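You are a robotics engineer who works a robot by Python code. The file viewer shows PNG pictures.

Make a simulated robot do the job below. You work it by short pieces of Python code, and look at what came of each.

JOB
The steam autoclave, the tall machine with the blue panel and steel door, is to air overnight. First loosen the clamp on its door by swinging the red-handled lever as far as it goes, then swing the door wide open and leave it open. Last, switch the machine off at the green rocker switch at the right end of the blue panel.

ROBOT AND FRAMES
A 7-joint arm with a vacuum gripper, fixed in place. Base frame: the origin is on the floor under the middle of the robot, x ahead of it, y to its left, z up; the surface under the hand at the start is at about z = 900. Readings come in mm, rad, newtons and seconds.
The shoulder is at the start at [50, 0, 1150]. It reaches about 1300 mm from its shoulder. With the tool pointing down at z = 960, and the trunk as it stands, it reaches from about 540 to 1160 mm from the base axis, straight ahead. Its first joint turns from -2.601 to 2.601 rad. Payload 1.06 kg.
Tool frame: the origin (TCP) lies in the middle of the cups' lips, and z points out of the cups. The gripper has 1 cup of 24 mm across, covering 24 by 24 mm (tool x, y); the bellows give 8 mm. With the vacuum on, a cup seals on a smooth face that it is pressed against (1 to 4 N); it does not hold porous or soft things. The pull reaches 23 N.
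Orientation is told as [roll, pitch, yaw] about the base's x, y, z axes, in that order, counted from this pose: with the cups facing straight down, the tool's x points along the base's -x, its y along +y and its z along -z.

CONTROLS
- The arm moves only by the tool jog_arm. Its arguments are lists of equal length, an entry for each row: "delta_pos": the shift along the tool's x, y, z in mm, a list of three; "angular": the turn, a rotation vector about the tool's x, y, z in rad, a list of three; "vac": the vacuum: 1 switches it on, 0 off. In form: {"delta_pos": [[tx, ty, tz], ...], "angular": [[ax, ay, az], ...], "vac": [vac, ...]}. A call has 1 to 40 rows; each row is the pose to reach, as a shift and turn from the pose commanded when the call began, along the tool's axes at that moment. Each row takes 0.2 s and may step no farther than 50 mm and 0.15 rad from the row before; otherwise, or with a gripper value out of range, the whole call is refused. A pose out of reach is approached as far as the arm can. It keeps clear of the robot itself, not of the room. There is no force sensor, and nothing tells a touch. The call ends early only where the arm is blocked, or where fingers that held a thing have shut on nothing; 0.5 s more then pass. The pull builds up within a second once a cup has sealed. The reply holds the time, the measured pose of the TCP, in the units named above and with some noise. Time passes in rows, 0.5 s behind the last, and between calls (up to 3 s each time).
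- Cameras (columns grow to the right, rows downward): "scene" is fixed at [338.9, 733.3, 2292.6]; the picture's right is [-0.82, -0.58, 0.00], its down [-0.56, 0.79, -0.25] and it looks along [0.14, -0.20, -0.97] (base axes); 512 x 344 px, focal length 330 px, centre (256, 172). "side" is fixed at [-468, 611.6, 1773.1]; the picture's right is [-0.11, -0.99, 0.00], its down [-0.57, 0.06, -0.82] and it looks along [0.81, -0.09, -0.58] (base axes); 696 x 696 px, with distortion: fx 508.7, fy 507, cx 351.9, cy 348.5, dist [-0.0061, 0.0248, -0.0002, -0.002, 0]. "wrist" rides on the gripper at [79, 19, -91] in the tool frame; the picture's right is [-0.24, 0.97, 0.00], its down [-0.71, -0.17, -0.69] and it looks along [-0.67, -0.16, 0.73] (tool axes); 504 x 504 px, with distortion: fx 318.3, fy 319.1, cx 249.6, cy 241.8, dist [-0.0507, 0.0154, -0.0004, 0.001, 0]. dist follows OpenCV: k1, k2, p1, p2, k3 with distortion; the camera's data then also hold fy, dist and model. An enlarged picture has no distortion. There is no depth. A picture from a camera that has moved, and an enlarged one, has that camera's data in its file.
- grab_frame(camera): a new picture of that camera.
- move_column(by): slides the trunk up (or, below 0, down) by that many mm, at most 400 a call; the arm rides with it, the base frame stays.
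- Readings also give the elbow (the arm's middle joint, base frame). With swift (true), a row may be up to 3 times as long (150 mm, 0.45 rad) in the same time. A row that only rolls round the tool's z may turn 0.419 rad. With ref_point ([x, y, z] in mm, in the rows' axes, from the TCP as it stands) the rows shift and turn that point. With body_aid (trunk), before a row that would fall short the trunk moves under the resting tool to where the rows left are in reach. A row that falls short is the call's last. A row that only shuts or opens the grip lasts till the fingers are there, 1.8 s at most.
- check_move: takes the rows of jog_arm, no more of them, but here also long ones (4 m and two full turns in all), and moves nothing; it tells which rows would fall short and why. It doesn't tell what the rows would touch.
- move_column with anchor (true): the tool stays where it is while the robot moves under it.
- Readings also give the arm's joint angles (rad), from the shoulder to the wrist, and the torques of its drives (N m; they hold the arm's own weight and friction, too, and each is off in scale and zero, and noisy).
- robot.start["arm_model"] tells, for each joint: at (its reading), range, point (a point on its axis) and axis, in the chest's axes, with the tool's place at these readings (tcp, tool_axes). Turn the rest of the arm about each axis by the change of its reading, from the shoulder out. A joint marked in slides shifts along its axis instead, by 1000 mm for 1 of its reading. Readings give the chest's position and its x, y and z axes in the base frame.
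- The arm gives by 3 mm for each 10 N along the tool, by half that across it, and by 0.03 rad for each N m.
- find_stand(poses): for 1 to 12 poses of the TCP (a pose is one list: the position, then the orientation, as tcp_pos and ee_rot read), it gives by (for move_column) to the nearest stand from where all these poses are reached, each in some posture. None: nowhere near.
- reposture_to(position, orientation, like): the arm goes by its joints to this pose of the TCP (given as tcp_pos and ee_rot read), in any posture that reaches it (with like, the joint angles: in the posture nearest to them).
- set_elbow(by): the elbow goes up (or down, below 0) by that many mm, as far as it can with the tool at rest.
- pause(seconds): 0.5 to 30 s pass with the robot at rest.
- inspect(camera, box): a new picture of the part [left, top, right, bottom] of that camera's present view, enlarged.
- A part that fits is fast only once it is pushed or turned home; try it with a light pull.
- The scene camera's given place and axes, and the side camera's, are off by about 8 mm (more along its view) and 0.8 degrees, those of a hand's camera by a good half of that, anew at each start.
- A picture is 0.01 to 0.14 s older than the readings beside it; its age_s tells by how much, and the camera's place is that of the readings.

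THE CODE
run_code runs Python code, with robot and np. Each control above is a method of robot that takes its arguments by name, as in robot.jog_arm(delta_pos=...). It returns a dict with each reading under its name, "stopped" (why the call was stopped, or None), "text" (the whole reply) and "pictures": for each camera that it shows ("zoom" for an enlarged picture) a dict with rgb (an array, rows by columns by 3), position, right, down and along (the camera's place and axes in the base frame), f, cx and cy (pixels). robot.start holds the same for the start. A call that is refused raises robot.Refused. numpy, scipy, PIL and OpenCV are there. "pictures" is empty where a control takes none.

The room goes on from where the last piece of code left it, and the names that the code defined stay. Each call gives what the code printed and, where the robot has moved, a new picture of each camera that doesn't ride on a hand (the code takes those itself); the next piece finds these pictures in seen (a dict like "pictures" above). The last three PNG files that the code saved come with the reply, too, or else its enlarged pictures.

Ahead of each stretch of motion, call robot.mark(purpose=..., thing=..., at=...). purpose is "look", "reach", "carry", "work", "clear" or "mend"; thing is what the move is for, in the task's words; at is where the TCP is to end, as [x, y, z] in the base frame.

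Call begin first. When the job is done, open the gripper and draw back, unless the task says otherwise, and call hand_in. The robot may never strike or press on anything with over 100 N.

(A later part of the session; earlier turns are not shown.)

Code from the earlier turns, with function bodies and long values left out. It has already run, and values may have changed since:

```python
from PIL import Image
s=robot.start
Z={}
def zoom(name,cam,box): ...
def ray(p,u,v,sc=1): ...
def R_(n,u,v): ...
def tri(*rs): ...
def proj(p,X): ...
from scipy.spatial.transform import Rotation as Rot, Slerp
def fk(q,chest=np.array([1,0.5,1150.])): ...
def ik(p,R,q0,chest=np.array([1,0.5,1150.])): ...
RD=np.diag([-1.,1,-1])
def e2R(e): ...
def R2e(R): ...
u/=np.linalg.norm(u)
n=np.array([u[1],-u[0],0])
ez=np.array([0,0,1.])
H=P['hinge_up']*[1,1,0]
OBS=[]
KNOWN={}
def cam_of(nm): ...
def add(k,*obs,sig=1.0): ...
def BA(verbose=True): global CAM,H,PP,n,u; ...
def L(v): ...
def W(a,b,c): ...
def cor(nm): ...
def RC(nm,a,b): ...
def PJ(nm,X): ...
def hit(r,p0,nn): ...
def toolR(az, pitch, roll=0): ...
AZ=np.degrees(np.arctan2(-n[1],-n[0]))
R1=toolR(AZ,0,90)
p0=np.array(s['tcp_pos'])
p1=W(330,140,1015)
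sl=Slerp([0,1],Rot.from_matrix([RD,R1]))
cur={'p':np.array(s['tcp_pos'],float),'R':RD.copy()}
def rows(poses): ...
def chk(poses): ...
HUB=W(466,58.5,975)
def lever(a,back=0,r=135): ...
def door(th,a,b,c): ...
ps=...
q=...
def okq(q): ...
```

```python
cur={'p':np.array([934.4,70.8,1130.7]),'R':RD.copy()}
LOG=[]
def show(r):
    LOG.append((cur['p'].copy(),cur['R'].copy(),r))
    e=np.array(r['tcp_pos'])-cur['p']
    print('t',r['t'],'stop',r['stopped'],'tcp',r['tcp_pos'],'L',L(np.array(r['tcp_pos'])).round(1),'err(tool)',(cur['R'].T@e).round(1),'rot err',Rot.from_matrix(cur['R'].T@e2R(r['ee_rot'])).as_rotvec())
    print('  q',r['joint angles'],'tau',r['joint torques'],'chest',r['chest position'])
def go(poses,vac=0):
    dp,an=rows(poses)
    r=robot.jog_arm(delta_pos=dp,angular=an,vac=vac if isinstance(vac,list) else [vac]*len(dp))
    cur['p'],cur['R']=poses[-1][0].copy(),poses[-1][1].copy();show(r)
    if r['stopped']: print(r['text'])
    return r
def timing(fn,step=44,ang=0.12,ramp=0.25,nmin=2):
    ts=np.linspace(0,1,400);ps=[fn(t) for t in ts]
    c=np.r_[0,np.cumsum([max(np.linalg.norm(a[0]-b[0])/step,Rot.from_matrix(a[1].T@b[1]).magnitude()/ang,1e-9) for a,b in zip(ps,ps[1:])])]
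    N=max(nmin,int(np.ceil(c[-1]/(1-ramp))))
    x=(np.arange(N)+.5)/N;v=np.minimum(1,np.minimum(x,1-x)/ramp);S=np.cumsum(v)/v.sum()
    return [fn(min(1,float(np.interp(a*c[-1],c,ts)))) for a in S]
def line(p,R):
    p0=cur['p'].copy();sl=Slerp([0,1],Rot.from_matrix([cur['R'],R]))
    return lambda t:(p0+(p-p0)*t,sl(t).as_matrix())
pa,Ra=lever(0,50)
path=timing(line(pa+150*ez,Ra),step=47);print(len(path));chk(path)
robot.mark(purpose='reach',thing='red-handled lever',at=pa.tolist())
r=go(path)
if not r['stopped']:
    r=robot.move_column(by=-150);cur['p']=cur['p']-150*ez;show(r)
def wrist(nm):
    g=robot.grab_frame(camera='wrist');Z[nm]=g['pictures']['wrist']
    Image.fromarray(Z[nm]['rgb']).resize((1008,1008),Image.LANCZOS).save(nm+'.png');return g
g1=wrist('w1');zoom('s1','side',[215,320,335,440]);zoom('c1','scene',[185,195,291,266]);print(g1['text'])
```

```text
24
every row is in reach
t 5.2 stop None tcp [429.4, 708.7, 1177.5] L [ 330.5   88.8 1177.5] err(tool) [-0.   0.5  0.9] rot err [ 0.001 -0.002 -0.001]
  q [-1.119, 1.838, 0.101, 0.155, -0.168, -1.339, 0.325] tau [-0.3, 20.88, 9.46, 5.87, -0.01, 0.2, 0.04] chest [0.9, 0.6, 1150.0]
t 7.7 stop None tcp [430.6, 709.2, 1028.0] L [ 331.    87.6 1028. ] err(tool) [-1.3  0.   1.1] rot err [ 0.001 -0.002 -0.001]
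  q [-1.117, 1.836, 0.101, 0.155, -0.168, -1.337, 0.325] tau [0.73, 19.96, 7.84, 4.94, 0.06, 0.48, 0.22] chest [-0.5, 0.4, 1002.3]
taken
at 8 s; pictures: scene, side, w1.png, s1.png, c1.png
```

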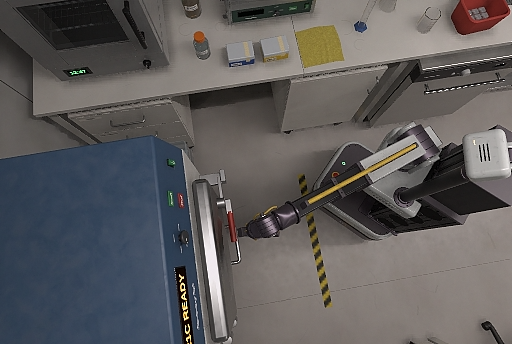

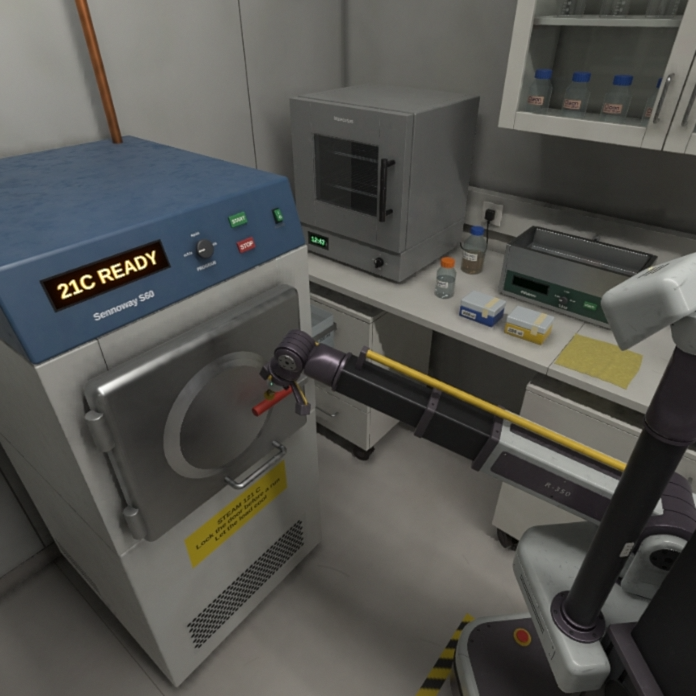

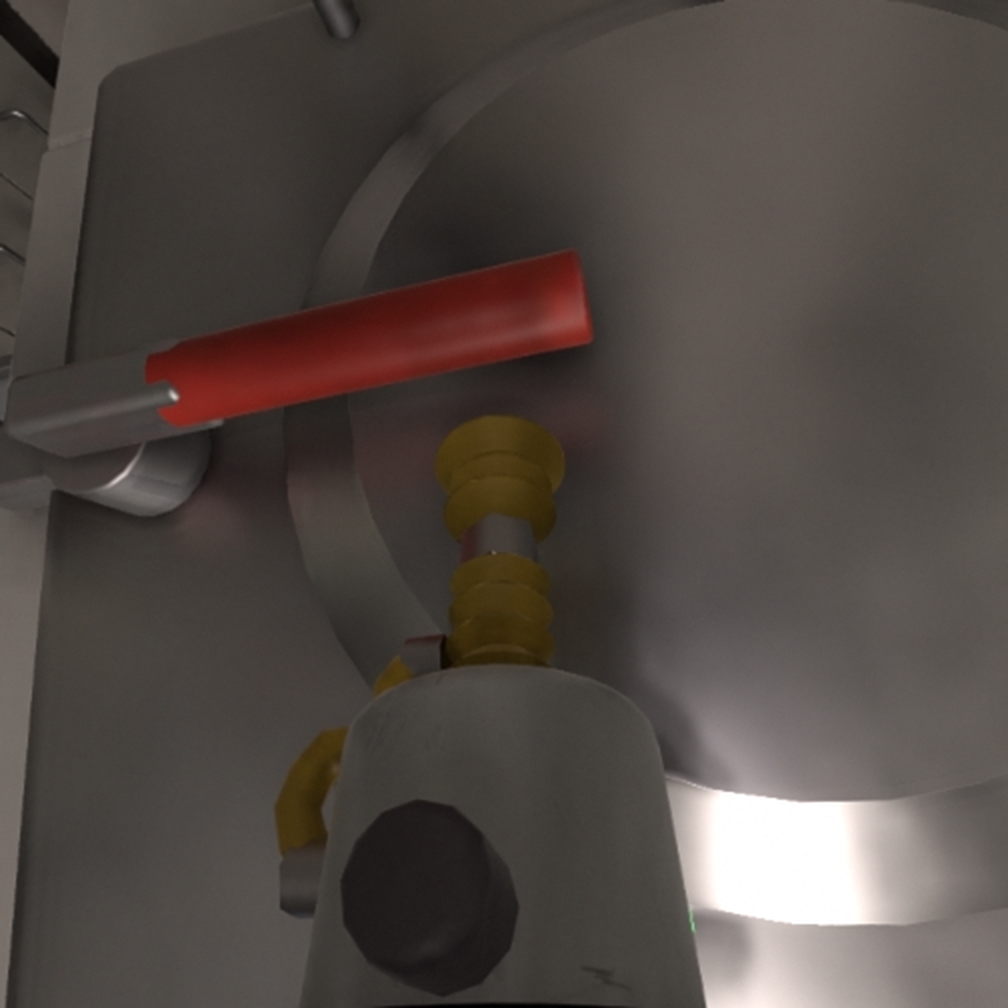

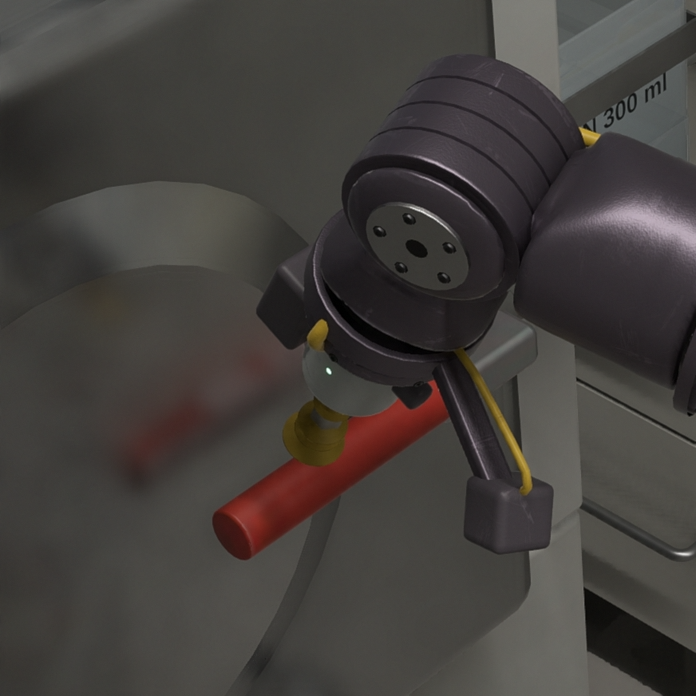

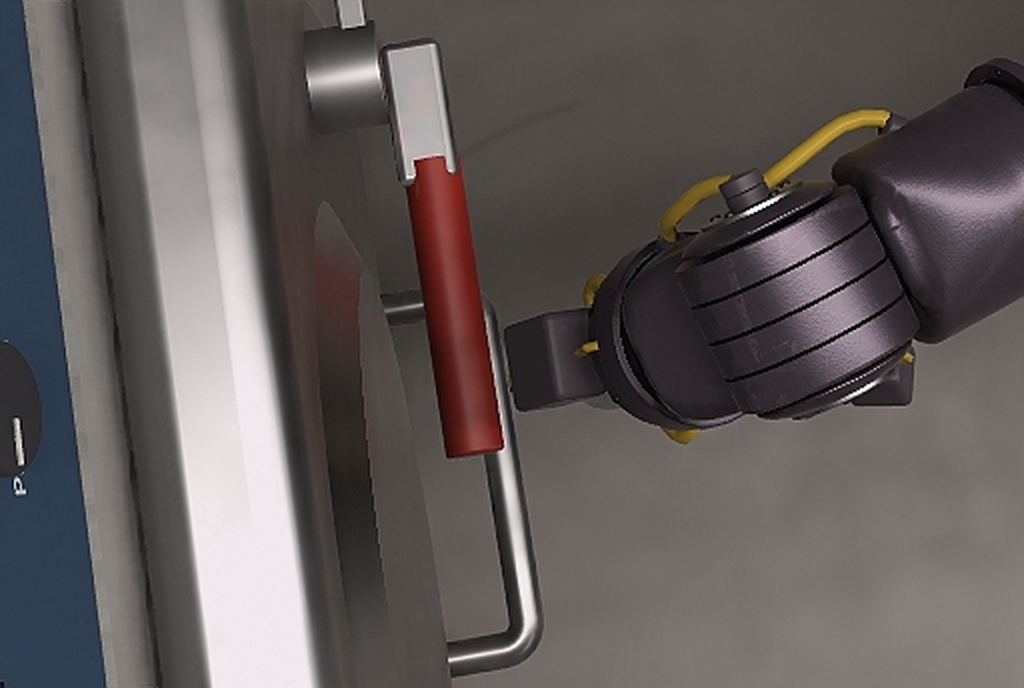

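```python
def SC(nm): return 2 if nm[0] in 'cw' else 1
def R_(nm,a,b): return ray(Z[nm],a,b,SC(nm))
def RC(nm,a,b): return ray(cor(nm),a,b,SC(nm))
def PJ(nm,X): return (proj(cor(nm),X)+.5)*SC(nm)-.5
print(g1.keys())
t1=np.array(r['tcp_pos'])
print('pred',PJ('w1',[t1,PP['levend'],PP['levblk2'],PP['hdlR'],lever(0,-11.5)[0]]),PJ('s1',t1),PJ('c1',t1))
KNOWN['tcp1']=t1
add('tcp1',('w1',500,466),sig=.5);add('tcp1',('s1',313,436))
add('levend',('w1',583,297),sig=1);add('levblk2',('w1',174,396),sig=.8);add('hdlR',('w1',343,24),sig=2)
BA()
for px in [(576,250),(592,342),(150,355),(185,427)]: print(L(hit(RC('w1',*px),PP['levend'],n)))
for px in [(449,350),(463,453),(520,342),(533,442),(452,114),(478,112),(553,505),(608,500)]:
    print(px,L(hit(RC('cL',*px),PP['levend'],ez)).round(1))
print(L(HUB))
```

```text
dict_keys(['stopped', 'text', 'taken', 'pictures'])
pred [[498.456 474.486]
 [589.527 294.833]
 [171.301 394.805]
 [342.851  17.069]
 [497.502 313.979]] [[313.509 433.628]] [[530.255 373.306]]
cost 4.607781696660113 
 [[-0.299  0.003  0.841 -1.237 -0.026 -0.217]
 [-0.285  0.444  0.152  0.694 -0.516 -0.3  ]
 [-0.069  0.491 -0.424  0.124 -0.005  0.182]] [('hdlL', 'sD', np.float64(0.8)), ('hdlL', 'cH', np.float64(0.8)), ('tape', 'sB', np.float64(0.7)), ('tape', 'cR', np.float64(0.7)), ('seam2', 'sD', np.float64(0.5))]
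[ 0.709 -0.705  0.   ] [ 259.118 1004.152    0.   ]
I [ 692.3  665.2 1357.5] [ 546.2  -64.9 1357.5]
O [ 688.9  661.8 1349.2] [ 546.2  -60.  1349.2]
corner [ 727.6  604.7 1260.4] [ 613.9  -46.8 1260.4]
estop [208.1  50.2 257.5] [636.2 712.7 257.5]
hdlL [403.3 830.6 792.2] [224.6  21.5 792.2]
hdlLc [380.9 804.  788.5] [227.5  56.1 788.5]
hdlR [521.7 720.5 787.1] [386.2  16.2 787.1]
hinge_lo [ 258.9 1004.7  879.8] [ -0.5  -0.3 879.8]
hinge_up [ 259.3 1003.6 1149.2] [   0.5    0.3 1149.2]
keepA [ 636.2  540.4 1000. ] [ 594.4   63.3 1000. ]
keepB [ 604.7  572.7 1000. ] [ 549.2   62.5 1000. ]
keepC [ 616.4  583.5 1000.7] [ 549.9   46.6 1000.7]
led [207.5 -47.7 250.2] [704.7 782.6 250.2]
levblk [546.5 621.8 982.7] [473.4  68.7 982.7]
levblk2 [508.9 660.2 983.8] [419.6  68.  983.8]
levend [435.7 746.2 975.9] [307.1  58.5 975.9]
seam [ 653.1  679.4 1260.3] [ 508.4  -47.3 1260.3]
seam2 [ 339.2  991.2 1260.6] [  65.9  -47.3 1260.6]
start [ 621.1  749.2 1371.1] [ 436.4  -74.3 1371.1]
stop [ 608.8  737.3 1316.4] [ 436.1  -57.1 1316.4]
tape [414.2 116.7  -0.1] [735.5 520.3  -0.1]
tcp0 [ 934.9   70.9 1130.9] [1137.1  185.7 1130.9]
tcp1 [ 430.6  709.3 1027.9] [ 329.5   88.4 1027.9]
[306.759  58.512 961.484]
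[307.09   58.512 989.268]
[436.26   58.512 962.51 ]
[423.078  58.512 988.779]
(449, 350) [488.1  15.  975.9]
(463, 453) [444.6  14.6 975.9]
(520, 342) [486.4  44.6 975.9]
(533, 442) [444.2  43.7 975.9]
(452, 114) [587.8  30.6 975.9]
(478, 112) [586.8  41.5 975.9]
(553, 505) [417.2  48.  975.9]
(608, 500) [415.3  70.6 975.9]
[464.535  59.165 975.   ]
at 8 s; pictures: none, as the robot has not moved
```

```python
HUB=W(465.5,58.5,975.7)
path=timing(line(*lever(0,2)),step=18)[:-1]+[lever(a) for a in(0,2.5,5,7.5,10)]
robot.mark(purpose='work',thing='red-handled lever',at=lever(10)[0].tolist())
r=go(path)
wrist('w2');zoom('s2','side',[215,320,355,460])
```

```text
t 9.6 stop None tcp [448.2, 724.8, 962.0] L [331.   64.9 962. ] err(tool) [ 0.6 -0.2 -0.2] rot err [-0.002 -0.001  0.001]
  q [-1.141, 1.737, 0.11, 0.164, -0.328, -1.293, 0.325] tau [1.1, 19.07, 6.39, 3.08, -0.34, 0.36, 0.2] chest [-0.8, 0.2, 1002.2]
at 10 s; pictures: scene, side, w2.png, s2.png
```

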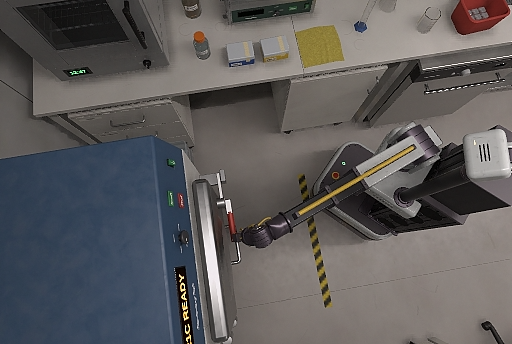

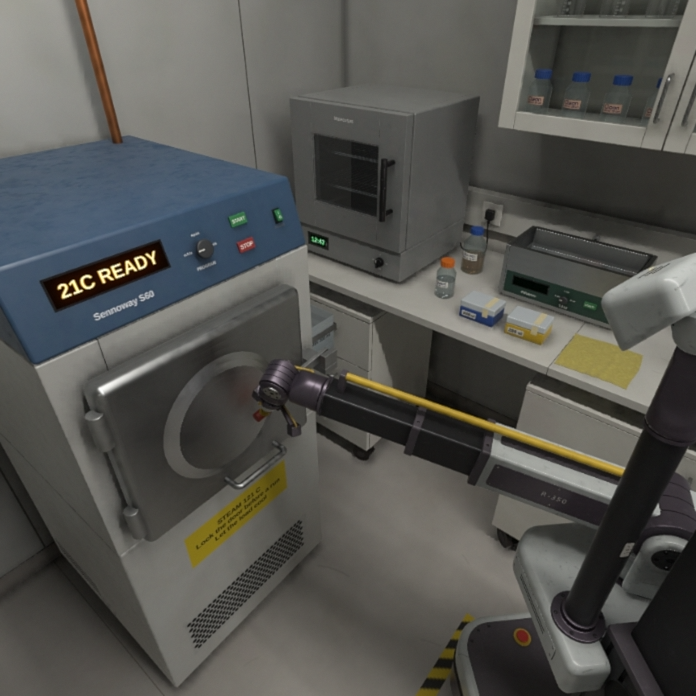

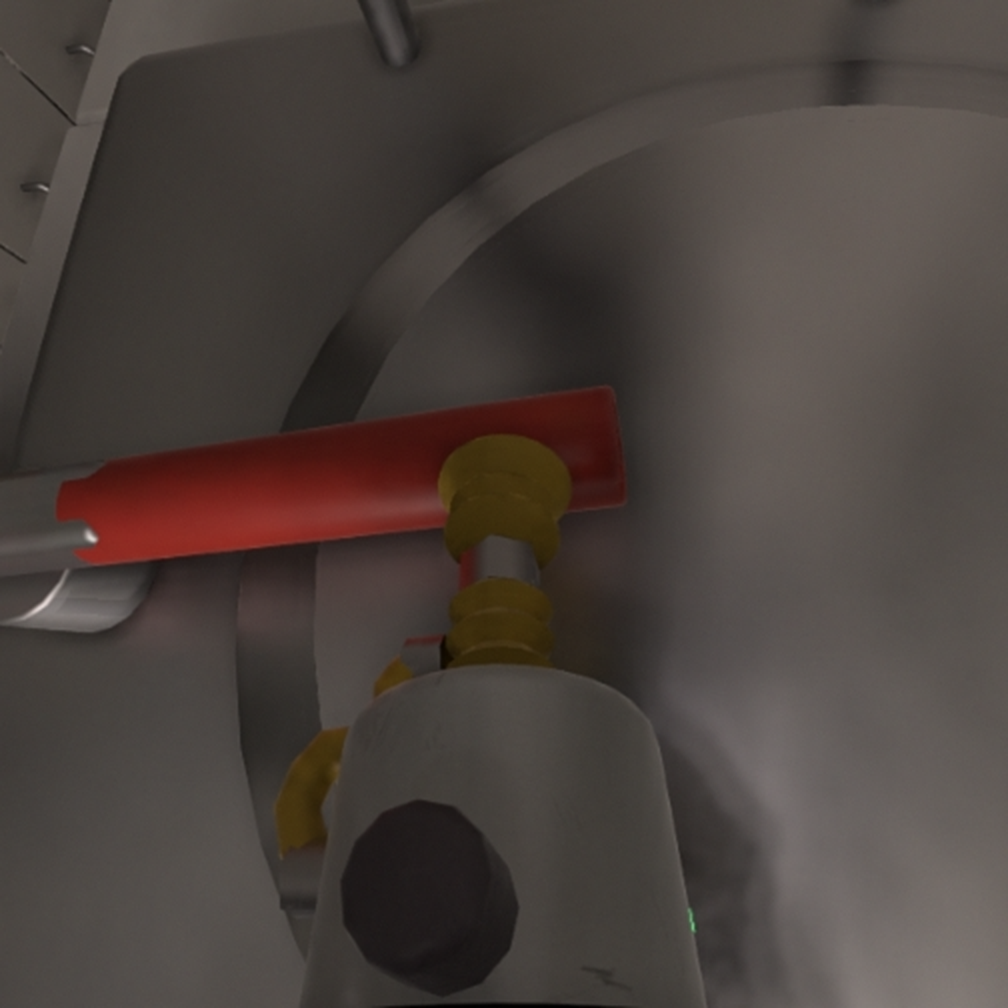

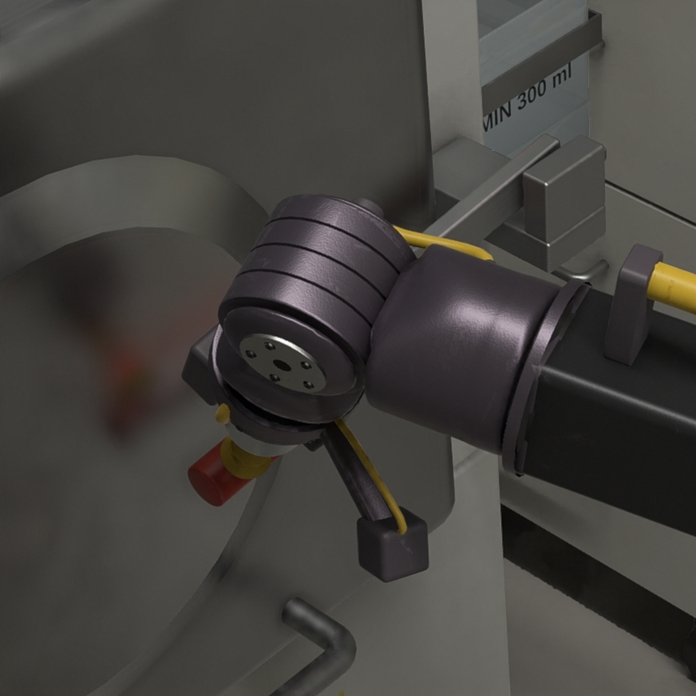

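```python
def lag(r): return float(-(cur['R'].T@(np.array(r['tcp_pos'])-cur['p']))[2])
chk([lever(a) for a in range(20,131,10)])
robot.mark(purpose='work',thing='red-handled lever',at=lever(90)[0].tolist())
r=go([lever(a) for a in np.linspace(10,55,11)[1:]]);A=55
while lag(r)<1.5 and not r['stopped'] and A<90:
    r=go([lever(A+3.5),lever(A+7)]);A+=7
print(A)
wrist('w3');zoom('s3','side',[215,310,365,460])
```

```text
every row is in reach
t 12.1 stop None tcp [482.5, 689.9, 871.5] L [380.   65.5 871.5] err(tool) [ 0.9 -0.6 -0.9] rot err [-0.001 -0.    -0.001]
  q [-1.215, 1.525, 0.119, 0.169, -1.051, -1.384, 0.281] tau [2.02, 19.34, -0.88, -0.59, -0.44, 0.33, 0.13] chest [-0.8, 0.2, 1002.2]
t 12.9 stop None tcp [491.1, 682.2, 860.0] L [391.5  64.9 860. ] err(tool) [ 0.   1.9 -1.3] rot err [ 0.001 -0.004 -0.003]
  q [-1.211, 1.489, 0.119, 0.169, -1.161, -1.393, 0.267] tau [2.6, 20.73, -2.12, -0.99, -0.69, 0.12, 0.11] chest [-0.8, 0.3, 1002.2]
t 13.7 stop None tcp [502.5, 671.7, 852.8] L [407.   64.3 852.8] err(tool) [-0.3  0.7 -0.6] rot err [ 0.001  0.004 -0.002]
  q [-1.204, 1.454, 0.119, 0.169, -1.269, -1.407, 0.257] tau [2.72, 21.3, -3.11, -2.26, -0.92, -0.12, -0.05] chest [-0.8, 0.4, 1002.2]
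t 14.5 stop None tcp [513.1, 659.9, 847.3] L [422.8  65.2 847.3] err(tool) [ 0.6 -0.1 -0.8] rot err [-0.002 -0.002 -0.002]
  q [-1.194, 1.422, 0.119, 0.169, -1.375, -1.41, 0.243] tau [3.08, 21.66, -4.74, -3.68, -1.07, -0.02, 0.12] chest [-0.8, 0.5, 1002.2]
t 15.3 stop None tcp [520.2, 651.8, 845.1] L [433.6  66.  845.1] err(tool) [-1.4 -1.5 -5.9] rot err [-0.001 -0.003  0.002]
  q [-1.183, 1.391, 0.119, 0.169, -1.487, -1.419, 0.227] tau [7.24, 17.98, -5.56, -1.75, 0.05, 0.22, 0.07] chest [-1.2, 0.7, 1001.5]
83
at 15 s; pictures: scene, side, w3.png, s3.png
```

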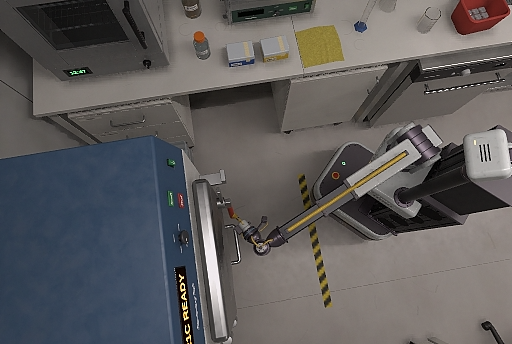

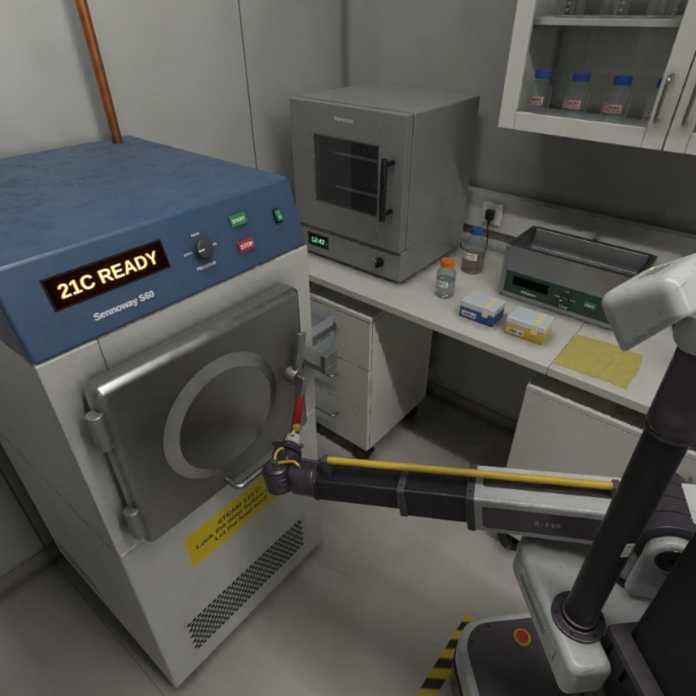

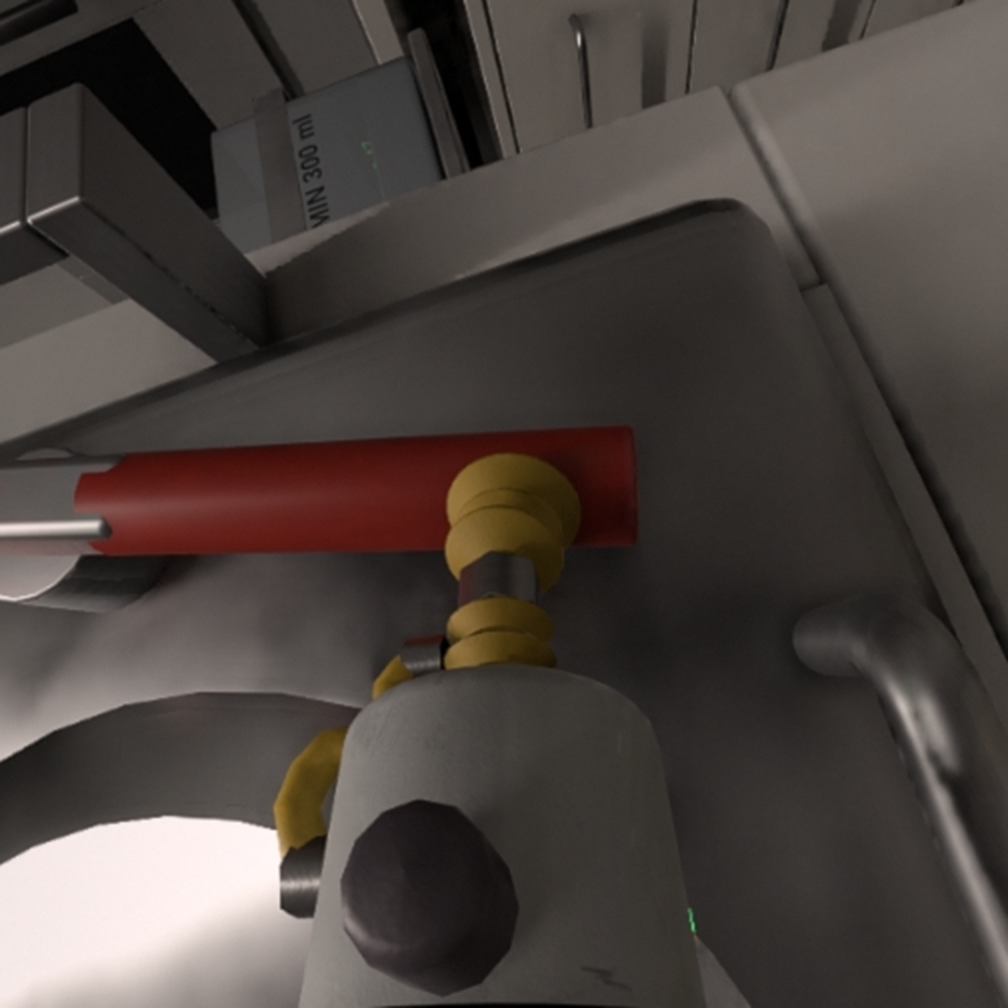

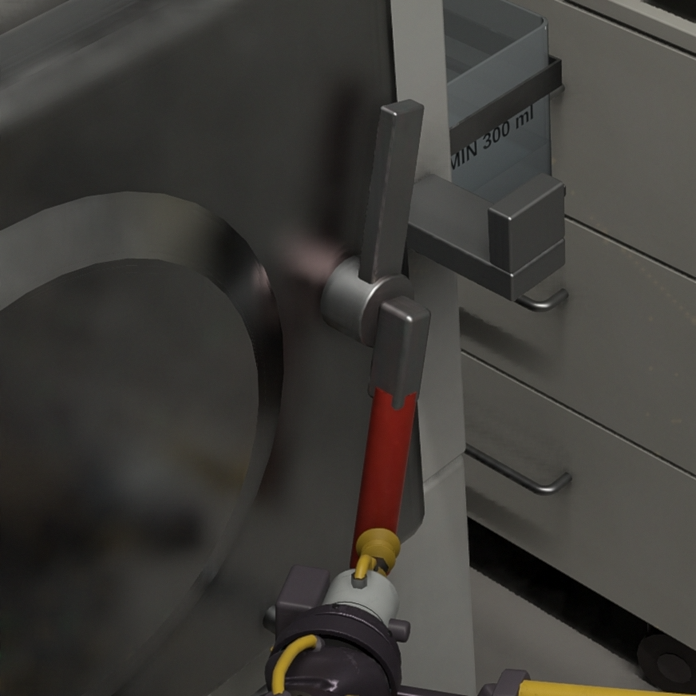

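```python
b=L(hit(RC('s3',402,105),W(0,36,0),n));print(b,np.degrees(np.arctan2(b[2]-975.7,b[0]-465.5)))
b=L(hit(RC('w3',632,487),W(0,58.5,0),n));print(b,np.degrees(np.arctan2(975.7-b[2],465.5-b[0])))
add('keepB_',('s3',505,216),('cL',535,177))
CH=np.array([-0.8,.4,1002.2])
def sim(path,q=None,every=1):
    q=np.array(LOG[-1][2]['joint angles'] if q is None else q)
    for i,(p,R) in enumerate(path):
        q=ik(p,R,q,CH)
        if i%every==0 or i==len(path)-1: print(i,L(p).round(),'wrist',L(p-193*R[:,2]).round(),q)
    return q
def bez(pts,Rs,ts=None):
    from math import comb
    pts=np.array(pts);m=len(pts)-1;sl=Slerp(ts if ts is not None else np.linspace(0,1,len(Rs)),Rot.from_matrix(Rs))
    return lambda t:(sum(comb(m,i)*t**i*(1-t)**(m-i)*pts[i] for i in range(m+1)),sl(t).as_matrix())
SU,SZ=455,1150
def pull(th,off=0): return door(th,SU,15+off,SZ),toolR(AZ-th,0,-90)
AZ=np.degrees(np.arctan2(-n[1],-n[0]))
pe,Re=pull(0,22)
path=timing(bez([cur['p'],cur['p']-90*cur['R'][:,2],W(SU-10,130,SZ),pe],[cur['R'],cur['R'],Re,Re],[0,.08,.9,1]),step=36)
q=sim(path);pp=[pull(t) for t in range(0,56,5)];sim(pp,q);chk(path+pp)
from PIL import ImageDraw
zoom('s4','side',[200,270,350,420]);im=Image.open('s4.png');d=ImageDraw.Draw(im)
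for x,y in PJ('s4',[W(SU+12*np.cos(a),15,SZ+12*np.sin(a)) for a in np.linspace(0,6.28,20)]): d.ellipse([x-1,y-1,x+1,y+1],fill='lime')
im.save('s4.png');zoom('c4','scene',[170,162,276,233])
```

```text
[ 496.778   36.    1091.636] 74.90199920573478
[423.122  58.5   820.669] 74.71146960516784
0 [435.  67. 844.] wrist [269. 163. 864.] [-1.182  1.39   0.119  0.169 -1.489 -1.421  0.228]
1 [425.  73. 849.] wrist [259. 170. 870.] [-1.198  1.396  0.117  0.167 -1.486 -1.437  0.223]
2 [416.  81. 861.] wrist [257. 188. 880.] [-1.21   1.406  0.108  0.158 -1.501 -1.384  0.21 ]
3 [409.  89. 884.] wrist [262. 213. 900.] [-1.218  1.428  0.095  0.145 -1.523 -1.291  0.183]
4 [407.  96. 915.] wrist [274. 236. 929.] [-1.216  1.464  0.08   0.13  -1.537 -1.18   0.141]
5 [408. 100. 949.] wrist [291. 253. 961.] [-1.204  1.508  0.067  0.117 -1.537 -1.067  0.09 ]
6 [412. 102. 983.] wrist [310. 266. 992.] [-1.185  1.555  0.057  0.107 -1.522 -0.954  0.03 ]
7 [ 417.  102. 1017.] wrist [ 331.  275. 1024.] [-1.159  1.606  0.049  0.099 -1.487 -0.836 -0.042]
8 [ 424.   99. 1050.] wrist [ 355.  279. 1056.] [-1.126  1.657  0.044  0.094 -1.425 -0.712 -0.134]
9 [ 432.   93. 1083.] wrist [ 382.  279. 1087.] [-1.085  1.709  0.042  0.092 -1.319 -0.58  -0.26 ]
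10 [ 440.   83. 1113.] wrist [ 411.  273. 1115.] [-1.035  1.755  0.043  0.093 -1.137 -0.442 -0.454]
11 [ 447.   69. 1135.] wrist [ 438.  262. 1135.] [-0.987  1.786  0.047  0.097 -0.857 -0.326 -0.735]
12 [ 452.   54. 1146.] wrist [ 452.  247. 1146.] [-0.961  1.798  0.054  0.104 -0.657 -0.284 -0.933]
13 [ 454.   42. 1150.] wrist [ 454.  235. 1150.] [-0.954  1.799  0.061  0.111 -0.633 -0.281 -0.956]
14 [ 455.   37. 1150.] wrist [ 455.  230. 1150.] [-0.952  1.798  0.063  0.113 -0.63  -0.279 -0.959]
0 [ 455.   15. 1150.] wrist [ 455.  208. 1150.] [-0.946  1.791  0.073  0.123 -0.629 -0.27  -0.959]
1 [ 452.   55. 1150.] wrist [ 435.  247. 1150.] [-0.987  1.803  0.056  0.106 -0.907 -0.366 -0.697]
2 [ 445.   94. 1150.] wrist [ 412.  284. 1150.] [-1.038  1.814  0.041  0.091 -1.08  -0.485 -0.544]
3 [ 436.  132. 1150.] wrist [ 386.  319. 1150.] [-1.098  1.825  0.029  0.079 -1.197 -0.619 -0.448]
4 [ 422.  170. 1150.] wrist [ 356.  351. 1150.] [-1.167  1.834  0.019  0.069 -1.286 -0.765 -0.386]
5 [ 406.  206. 1150.] wrist [ 324.  381. 1150.] [-1.243  1.841  0.012  0.062 -1.358 -0.92  -0.342]
6 [ 387.  240. 1150.] wrist [ 290.  408. 1150.] [-1.324  1.844  0.008  0.058 -1.42  -1.08  -0.312]
7 [ 364.  273. 1150.] wrist [ 253.  431. 1150.] [-1.407  1.844  0.008  0.058 -1.475 -1.243 -0.29 ]
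8 [ 339.  304. 1150.] wrist [ 215.  452. 1150.] [-1.488  1.841  0.012  0.062 -1.524 -1.404 -0.274]
9 [ 311.  332. 1150.] wrist [ 175.  469. 1150.] [-1.564  1.834  0.019  0.069 -1.568 -1.561 -0.263]
10 [ 281.  358. 1150.] wrist [ 133.  482. 1150.] [-1.633  1.825  0.029  0.079 -1.608 -1.712 -0.257]
11 [ 249.  381. 1150.] wrist [  91.  492. 1150.] [-1.693  1.814  0.042  0.092 -1.643 -1.855 -0.254]
every row is in reach
at 15 s; pictures: scene, side, s4.png, c4.png
```

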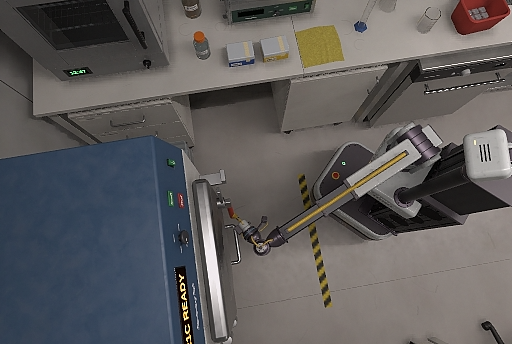

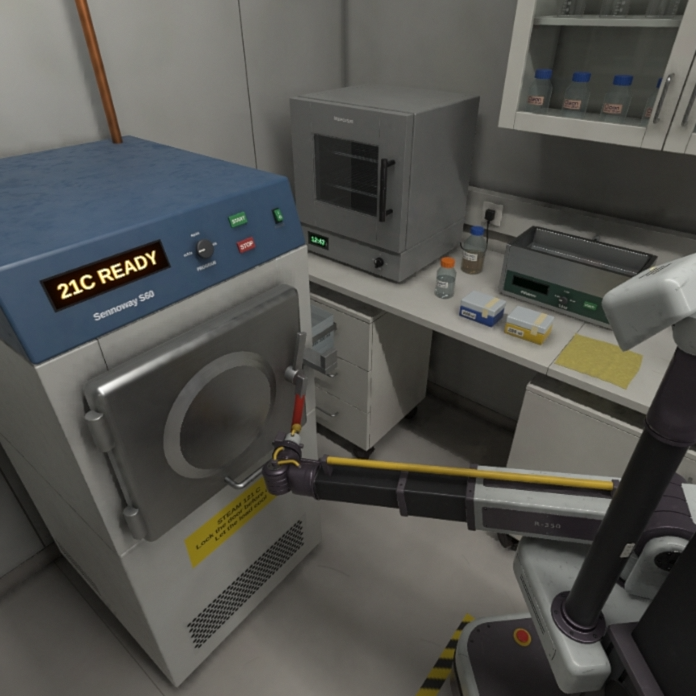

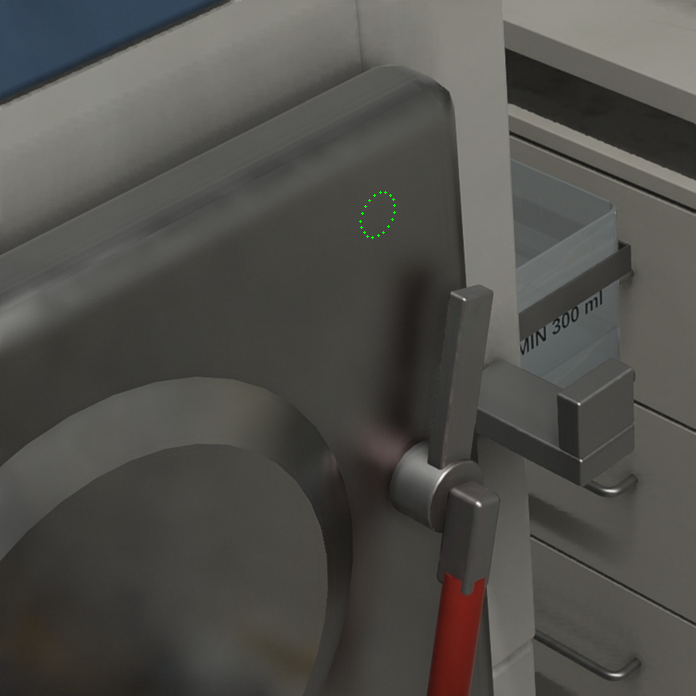

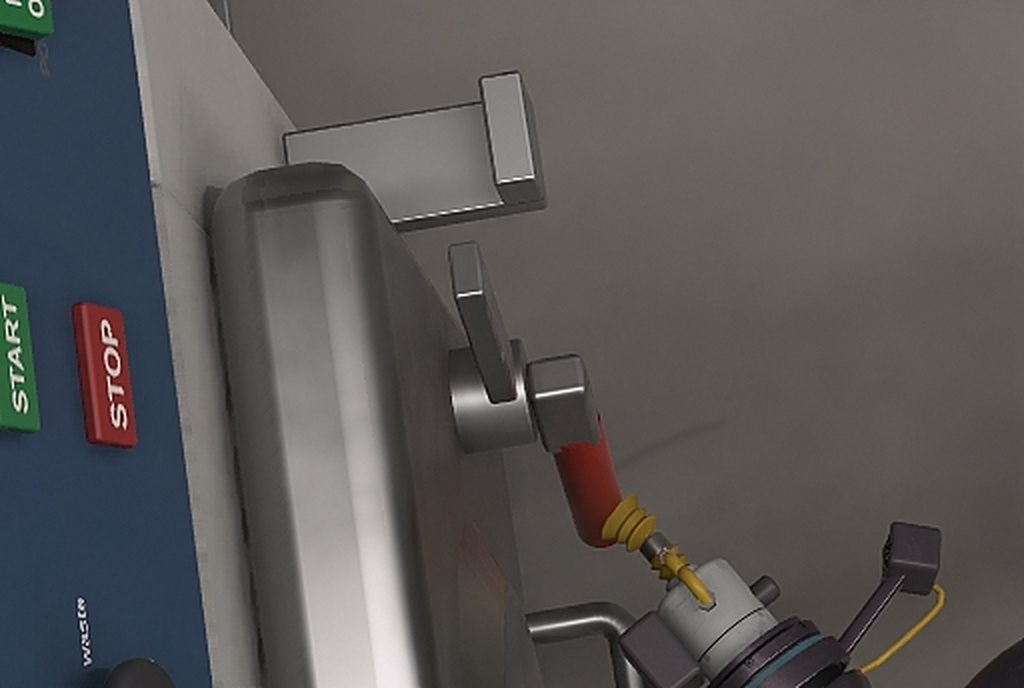

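```python
OBS=[o for o in OBS if o[0]!='keepB_']
SU=468
pe,Re=pull(0,-5)
path=timing(bez([cur['p'],cur['p']-110*cur['R'][:,2],W(SU-30,125,SZ-110),W(SU,90,SZ),pe],[cur['R'],cur['R'],Re,Re],[0,.06,.8,1]),step=34,ramp=.3)
q=sim(path)
robot.mark(purpose='reach',thing='autoclave door',at=pe.tolist())
r=go(path,[0]*(len(path)-3)+[1]*3)
r=robot.pause(seconds=0.6);show(r)
wrist('w5');zoom('s5','side',[215,280,375,440]);zoom('c5','scene',[170,162,276,233])
```

```text
0 [436.  66. 843.] wrist [270. 162. 864.] [-1.18   1.389  0.119  0.169 -1.49  -1.419  0.228]
1 [428.  71. 845.] wrist [262. 168. 866.] [-1.193  1.392  0.118  0.168 -1.487 -1.432  0.227]
2 [416.  79. 852.] wrist [253. 180. 872.] [-1.211  1.398  0.114  0.164 -1.49  -1.428  0.221]
3 [406.  88. 866.] wrist [251. 202. 884.] [-1.225  1.409  0.103  0.153 -1.508 -1.364  0.206]
4 [401.  98. 889.] wrist [258. 227. 905.] [-1.231  1.433  0.089  0.139 -1.528 -1.27   0.178]
5 [402. 104. 922.] wrist [275. 249. 935.] [-1.223  1.471  0.074  0.124 -1.542 -1.148  0.134]
6 [408. 107. 955.] wrist [297. 264. 966.] [-1.202  1.514  0.061  0.111 -1.541 -1.023  0.082]
7 [416. 106. 988.] wrist [322. 275. 996.] [-1.173  1.561  0.051  0.101 -1.522 -0.894  0.021]
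8 [ 425.  103. 1020.] wrist [ 349.  280. 1027.] [-1.136  1.61   0.044  0.094 -1.48  -0.76  -0.056]
9 [ 436.   97. 1052.] wrist [ 378.  281. 1057.] [-1.092  1.66   0.039  0.089 -1.403 -0.618 -0.159]
10 [ 446.   88. 1083.] wrist [ 409.  277. 1086.] [-1.04   1.708  0.039  0.089 -1.262 -0.47  -0.317]
11 [ 455.   74. 1111.] wrist [ 441.  266. 1112.] [-0.985  1.749  0.043  0.093 -0.99  -0.327 -0.597]
12 [ 462.   58. 1131.] wrist [ 462.  251. 1131.] [-0.946  1.776  0.05   0.1   -0.66  -0.258 -0.927]
13 [ 466.   39. 1144.] wrist [ 466.  232. 1144.] [-0.935  1.79   0.06   0.11  -0.595 -0.263 -0.992]
14 [ 468.   23. 1149.] wrist [ 468.  216. 1149.] [-0.929  1.792  0.068  0.118 -0.571 -0.262 -1.016]
15 [ 468.   13. 1150.] wrist [ 468.  206. 1150.] [-0.926  1.791  0.073  0.123 -0.565 -0.259 -1.021]
16 [ 468.   10. 1150.] wrist [ 468.  203. 1150.] [-0.926  1.79   0.075  0.125 -0.565 -0.258 -1.021]
t 18.9 stop None tcp [581.3, 662.9, 1148.2] L [ 469.1   15.  1148.2] err(tool) [ 1.1  1.8 -5. ] rot err [-0.001 -0.001 -0.   ]
  q [-0.925, 1.791, 0.075, 0.12, -0.56, -0.262, -1.026] tau [3.79, 19.71, 44.73, 39.51, -0.21, 1.57, 0.1] chest [-1.0, 0.3, 1001.3]
t 19.5 stop None tcp [582.9, 663.2, 1149.6] L [ 470.    13.7 1149.6] err(tool) [ 2.   0.4 -3.7] rot err [-0.001 -0.001 -0.   ]
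  q [-0.925, 1.791, 0.075, 0.12, -0.564, -0.26, -1.021] tau [2.04, 16.48, 39.38, 34.7, -0.39, 1.05, 0.14] chest [-0.9, 0.4, 1001.4]
at 20 s; pictures: scene, side, w5.png, s5.png, c5.png
```

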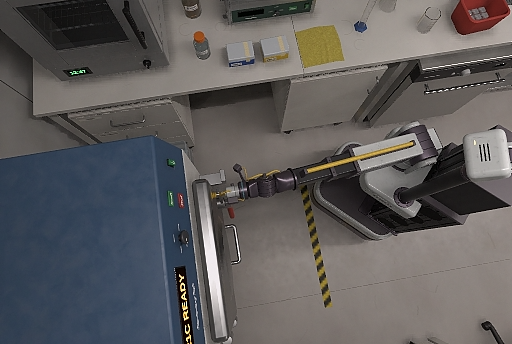

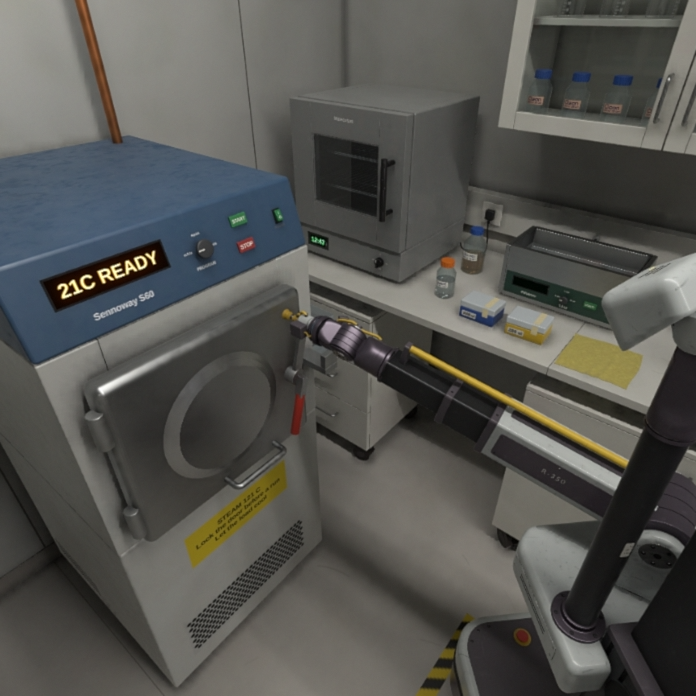

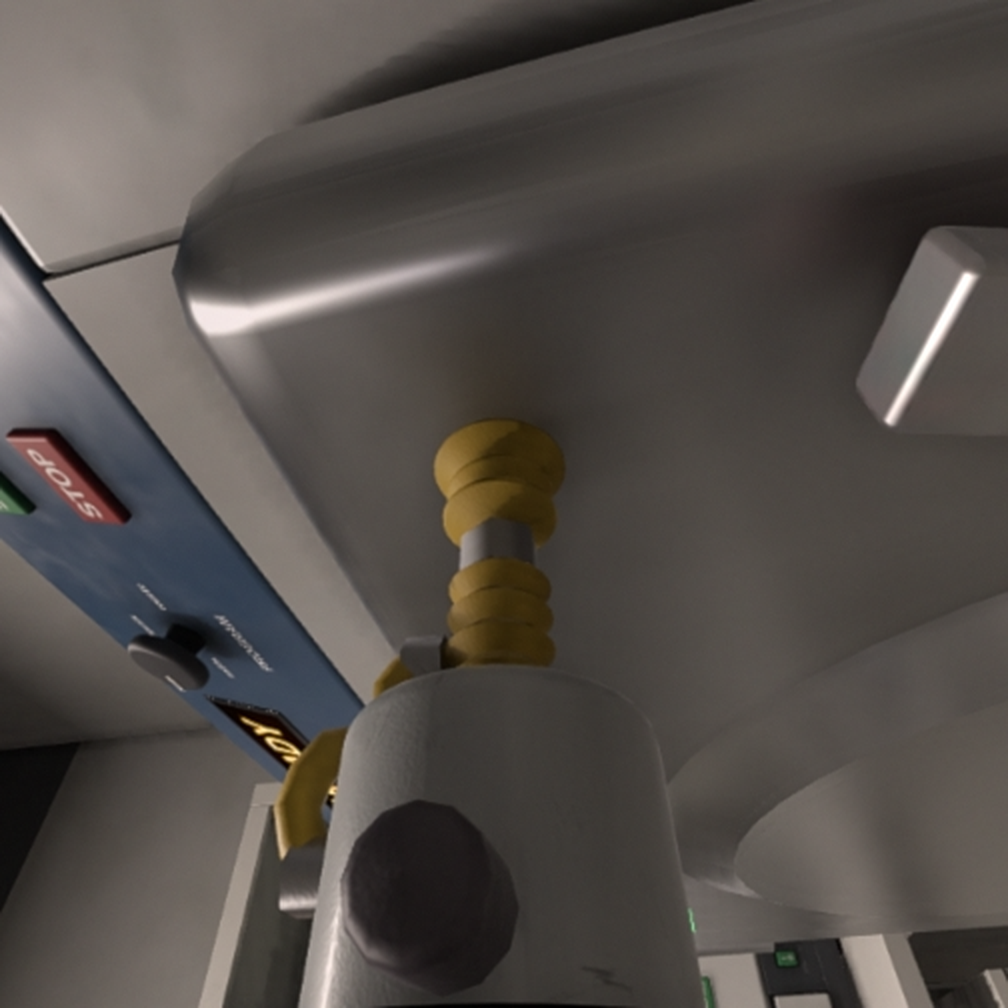

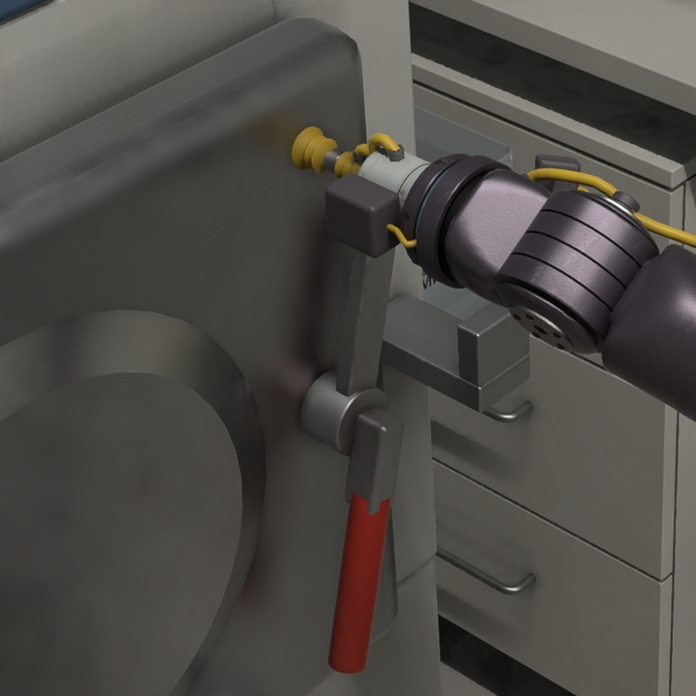

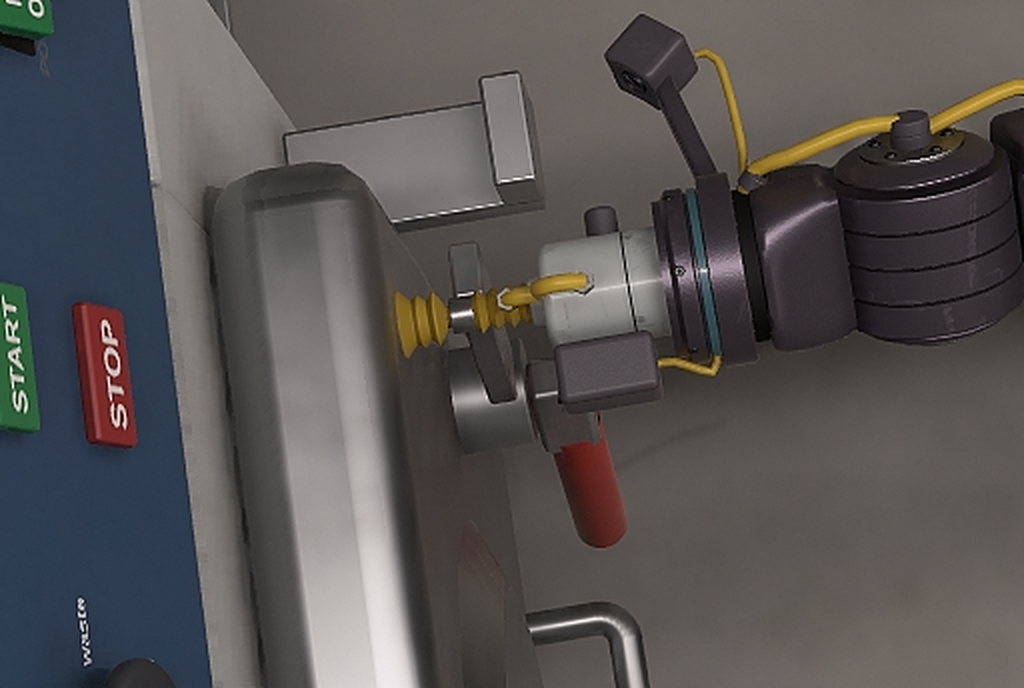

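```python
b=L(hit(RC('s5',346,664),W(0,58.5,0),n));print(b,np.degrees(np.arctan2(975.7-b[2],465.5-b[0])))
g=wrist('w6');print(L(Z['w5']['position']),L(Z['w6']['position']))
def cupTop(nm):
    a=Z[nm]['rgb'][190:260,244:258].astype(float).mean(1);y=(a[:,1]-a[:,2])/(a[:,1]+a[:,2]+1);th=(y[:8].mean()+y[-25:-15].mean())/2
    i=np.argmax(y>th);return 190+i-1+(th-y[i-1])/(y[i]-y[i-1])
print([(k,round(cupTop(k),1)) for k in('w1','w2','w3','w5','w6')])
print(PJ('w5',[PP['seam'],PP['stop']]))
```

```text
[423.769  58.5   821.717] 74.83664344665014
[ 547.405  106.208 1129.7  ] [ 547.405  106.208 1129.7  ]
[('w1', np.float64(207.0)), ('w2', np.float64(215.3)), ('w3', np.float64(223.9)), ('w5', np.float64(208.9)), ('w6', np.float64(208.8))]
[[ 45.356 266.126]
 [ 69.157 477.974]]
at 20 s; pictures: w6.png
```

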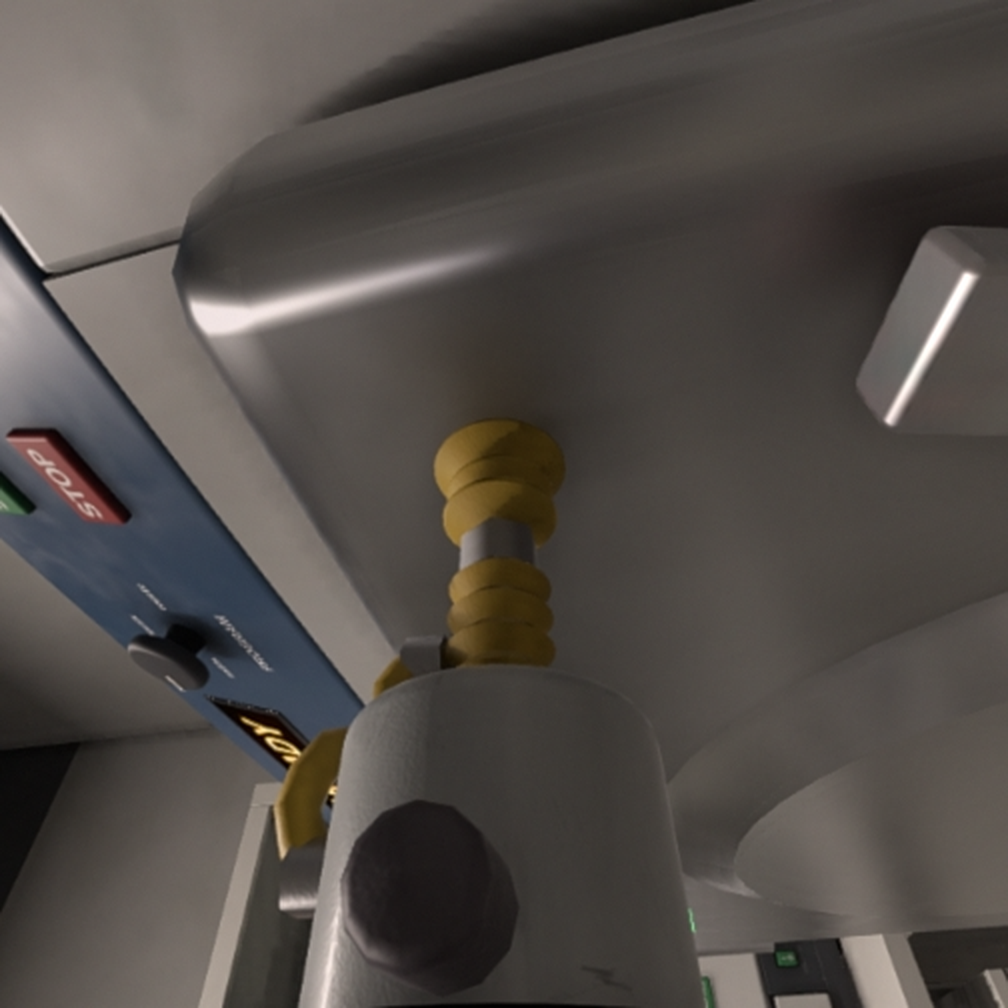

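```python
SU=468.5
robot.mark(purpose='work',thing='autoclave door',at=pull(36,-1)[0].tolist())
r=go([pull(t,-1) for t in(0,.4,.9,1.6,2.5,3.6,4.8,6)],1)
wrist('w7');zoom('c7','scene',[170,162,330,269]);print(cupTop('w7'))
```

```text
t 21.5 stop None tcp [544.5, 631.5, 1149.9] L [ 465.1   63.2 1149.9] err(tool) [ 0.7  0.1 -0.3] rot err [-0.001  0.004  0.   ]
  q [-0.976, 1.806, 0.054, 0.099, -0.915, -0.377, -0.691] tau [5.16, 17.8, 31.17, 26.66, -0.34, 0.87, 0.0] chest [0.2, 1.8, 1001.7]
207.30304976503118
at 22 s; pictures: scene, side, w7.png, c7.png
```

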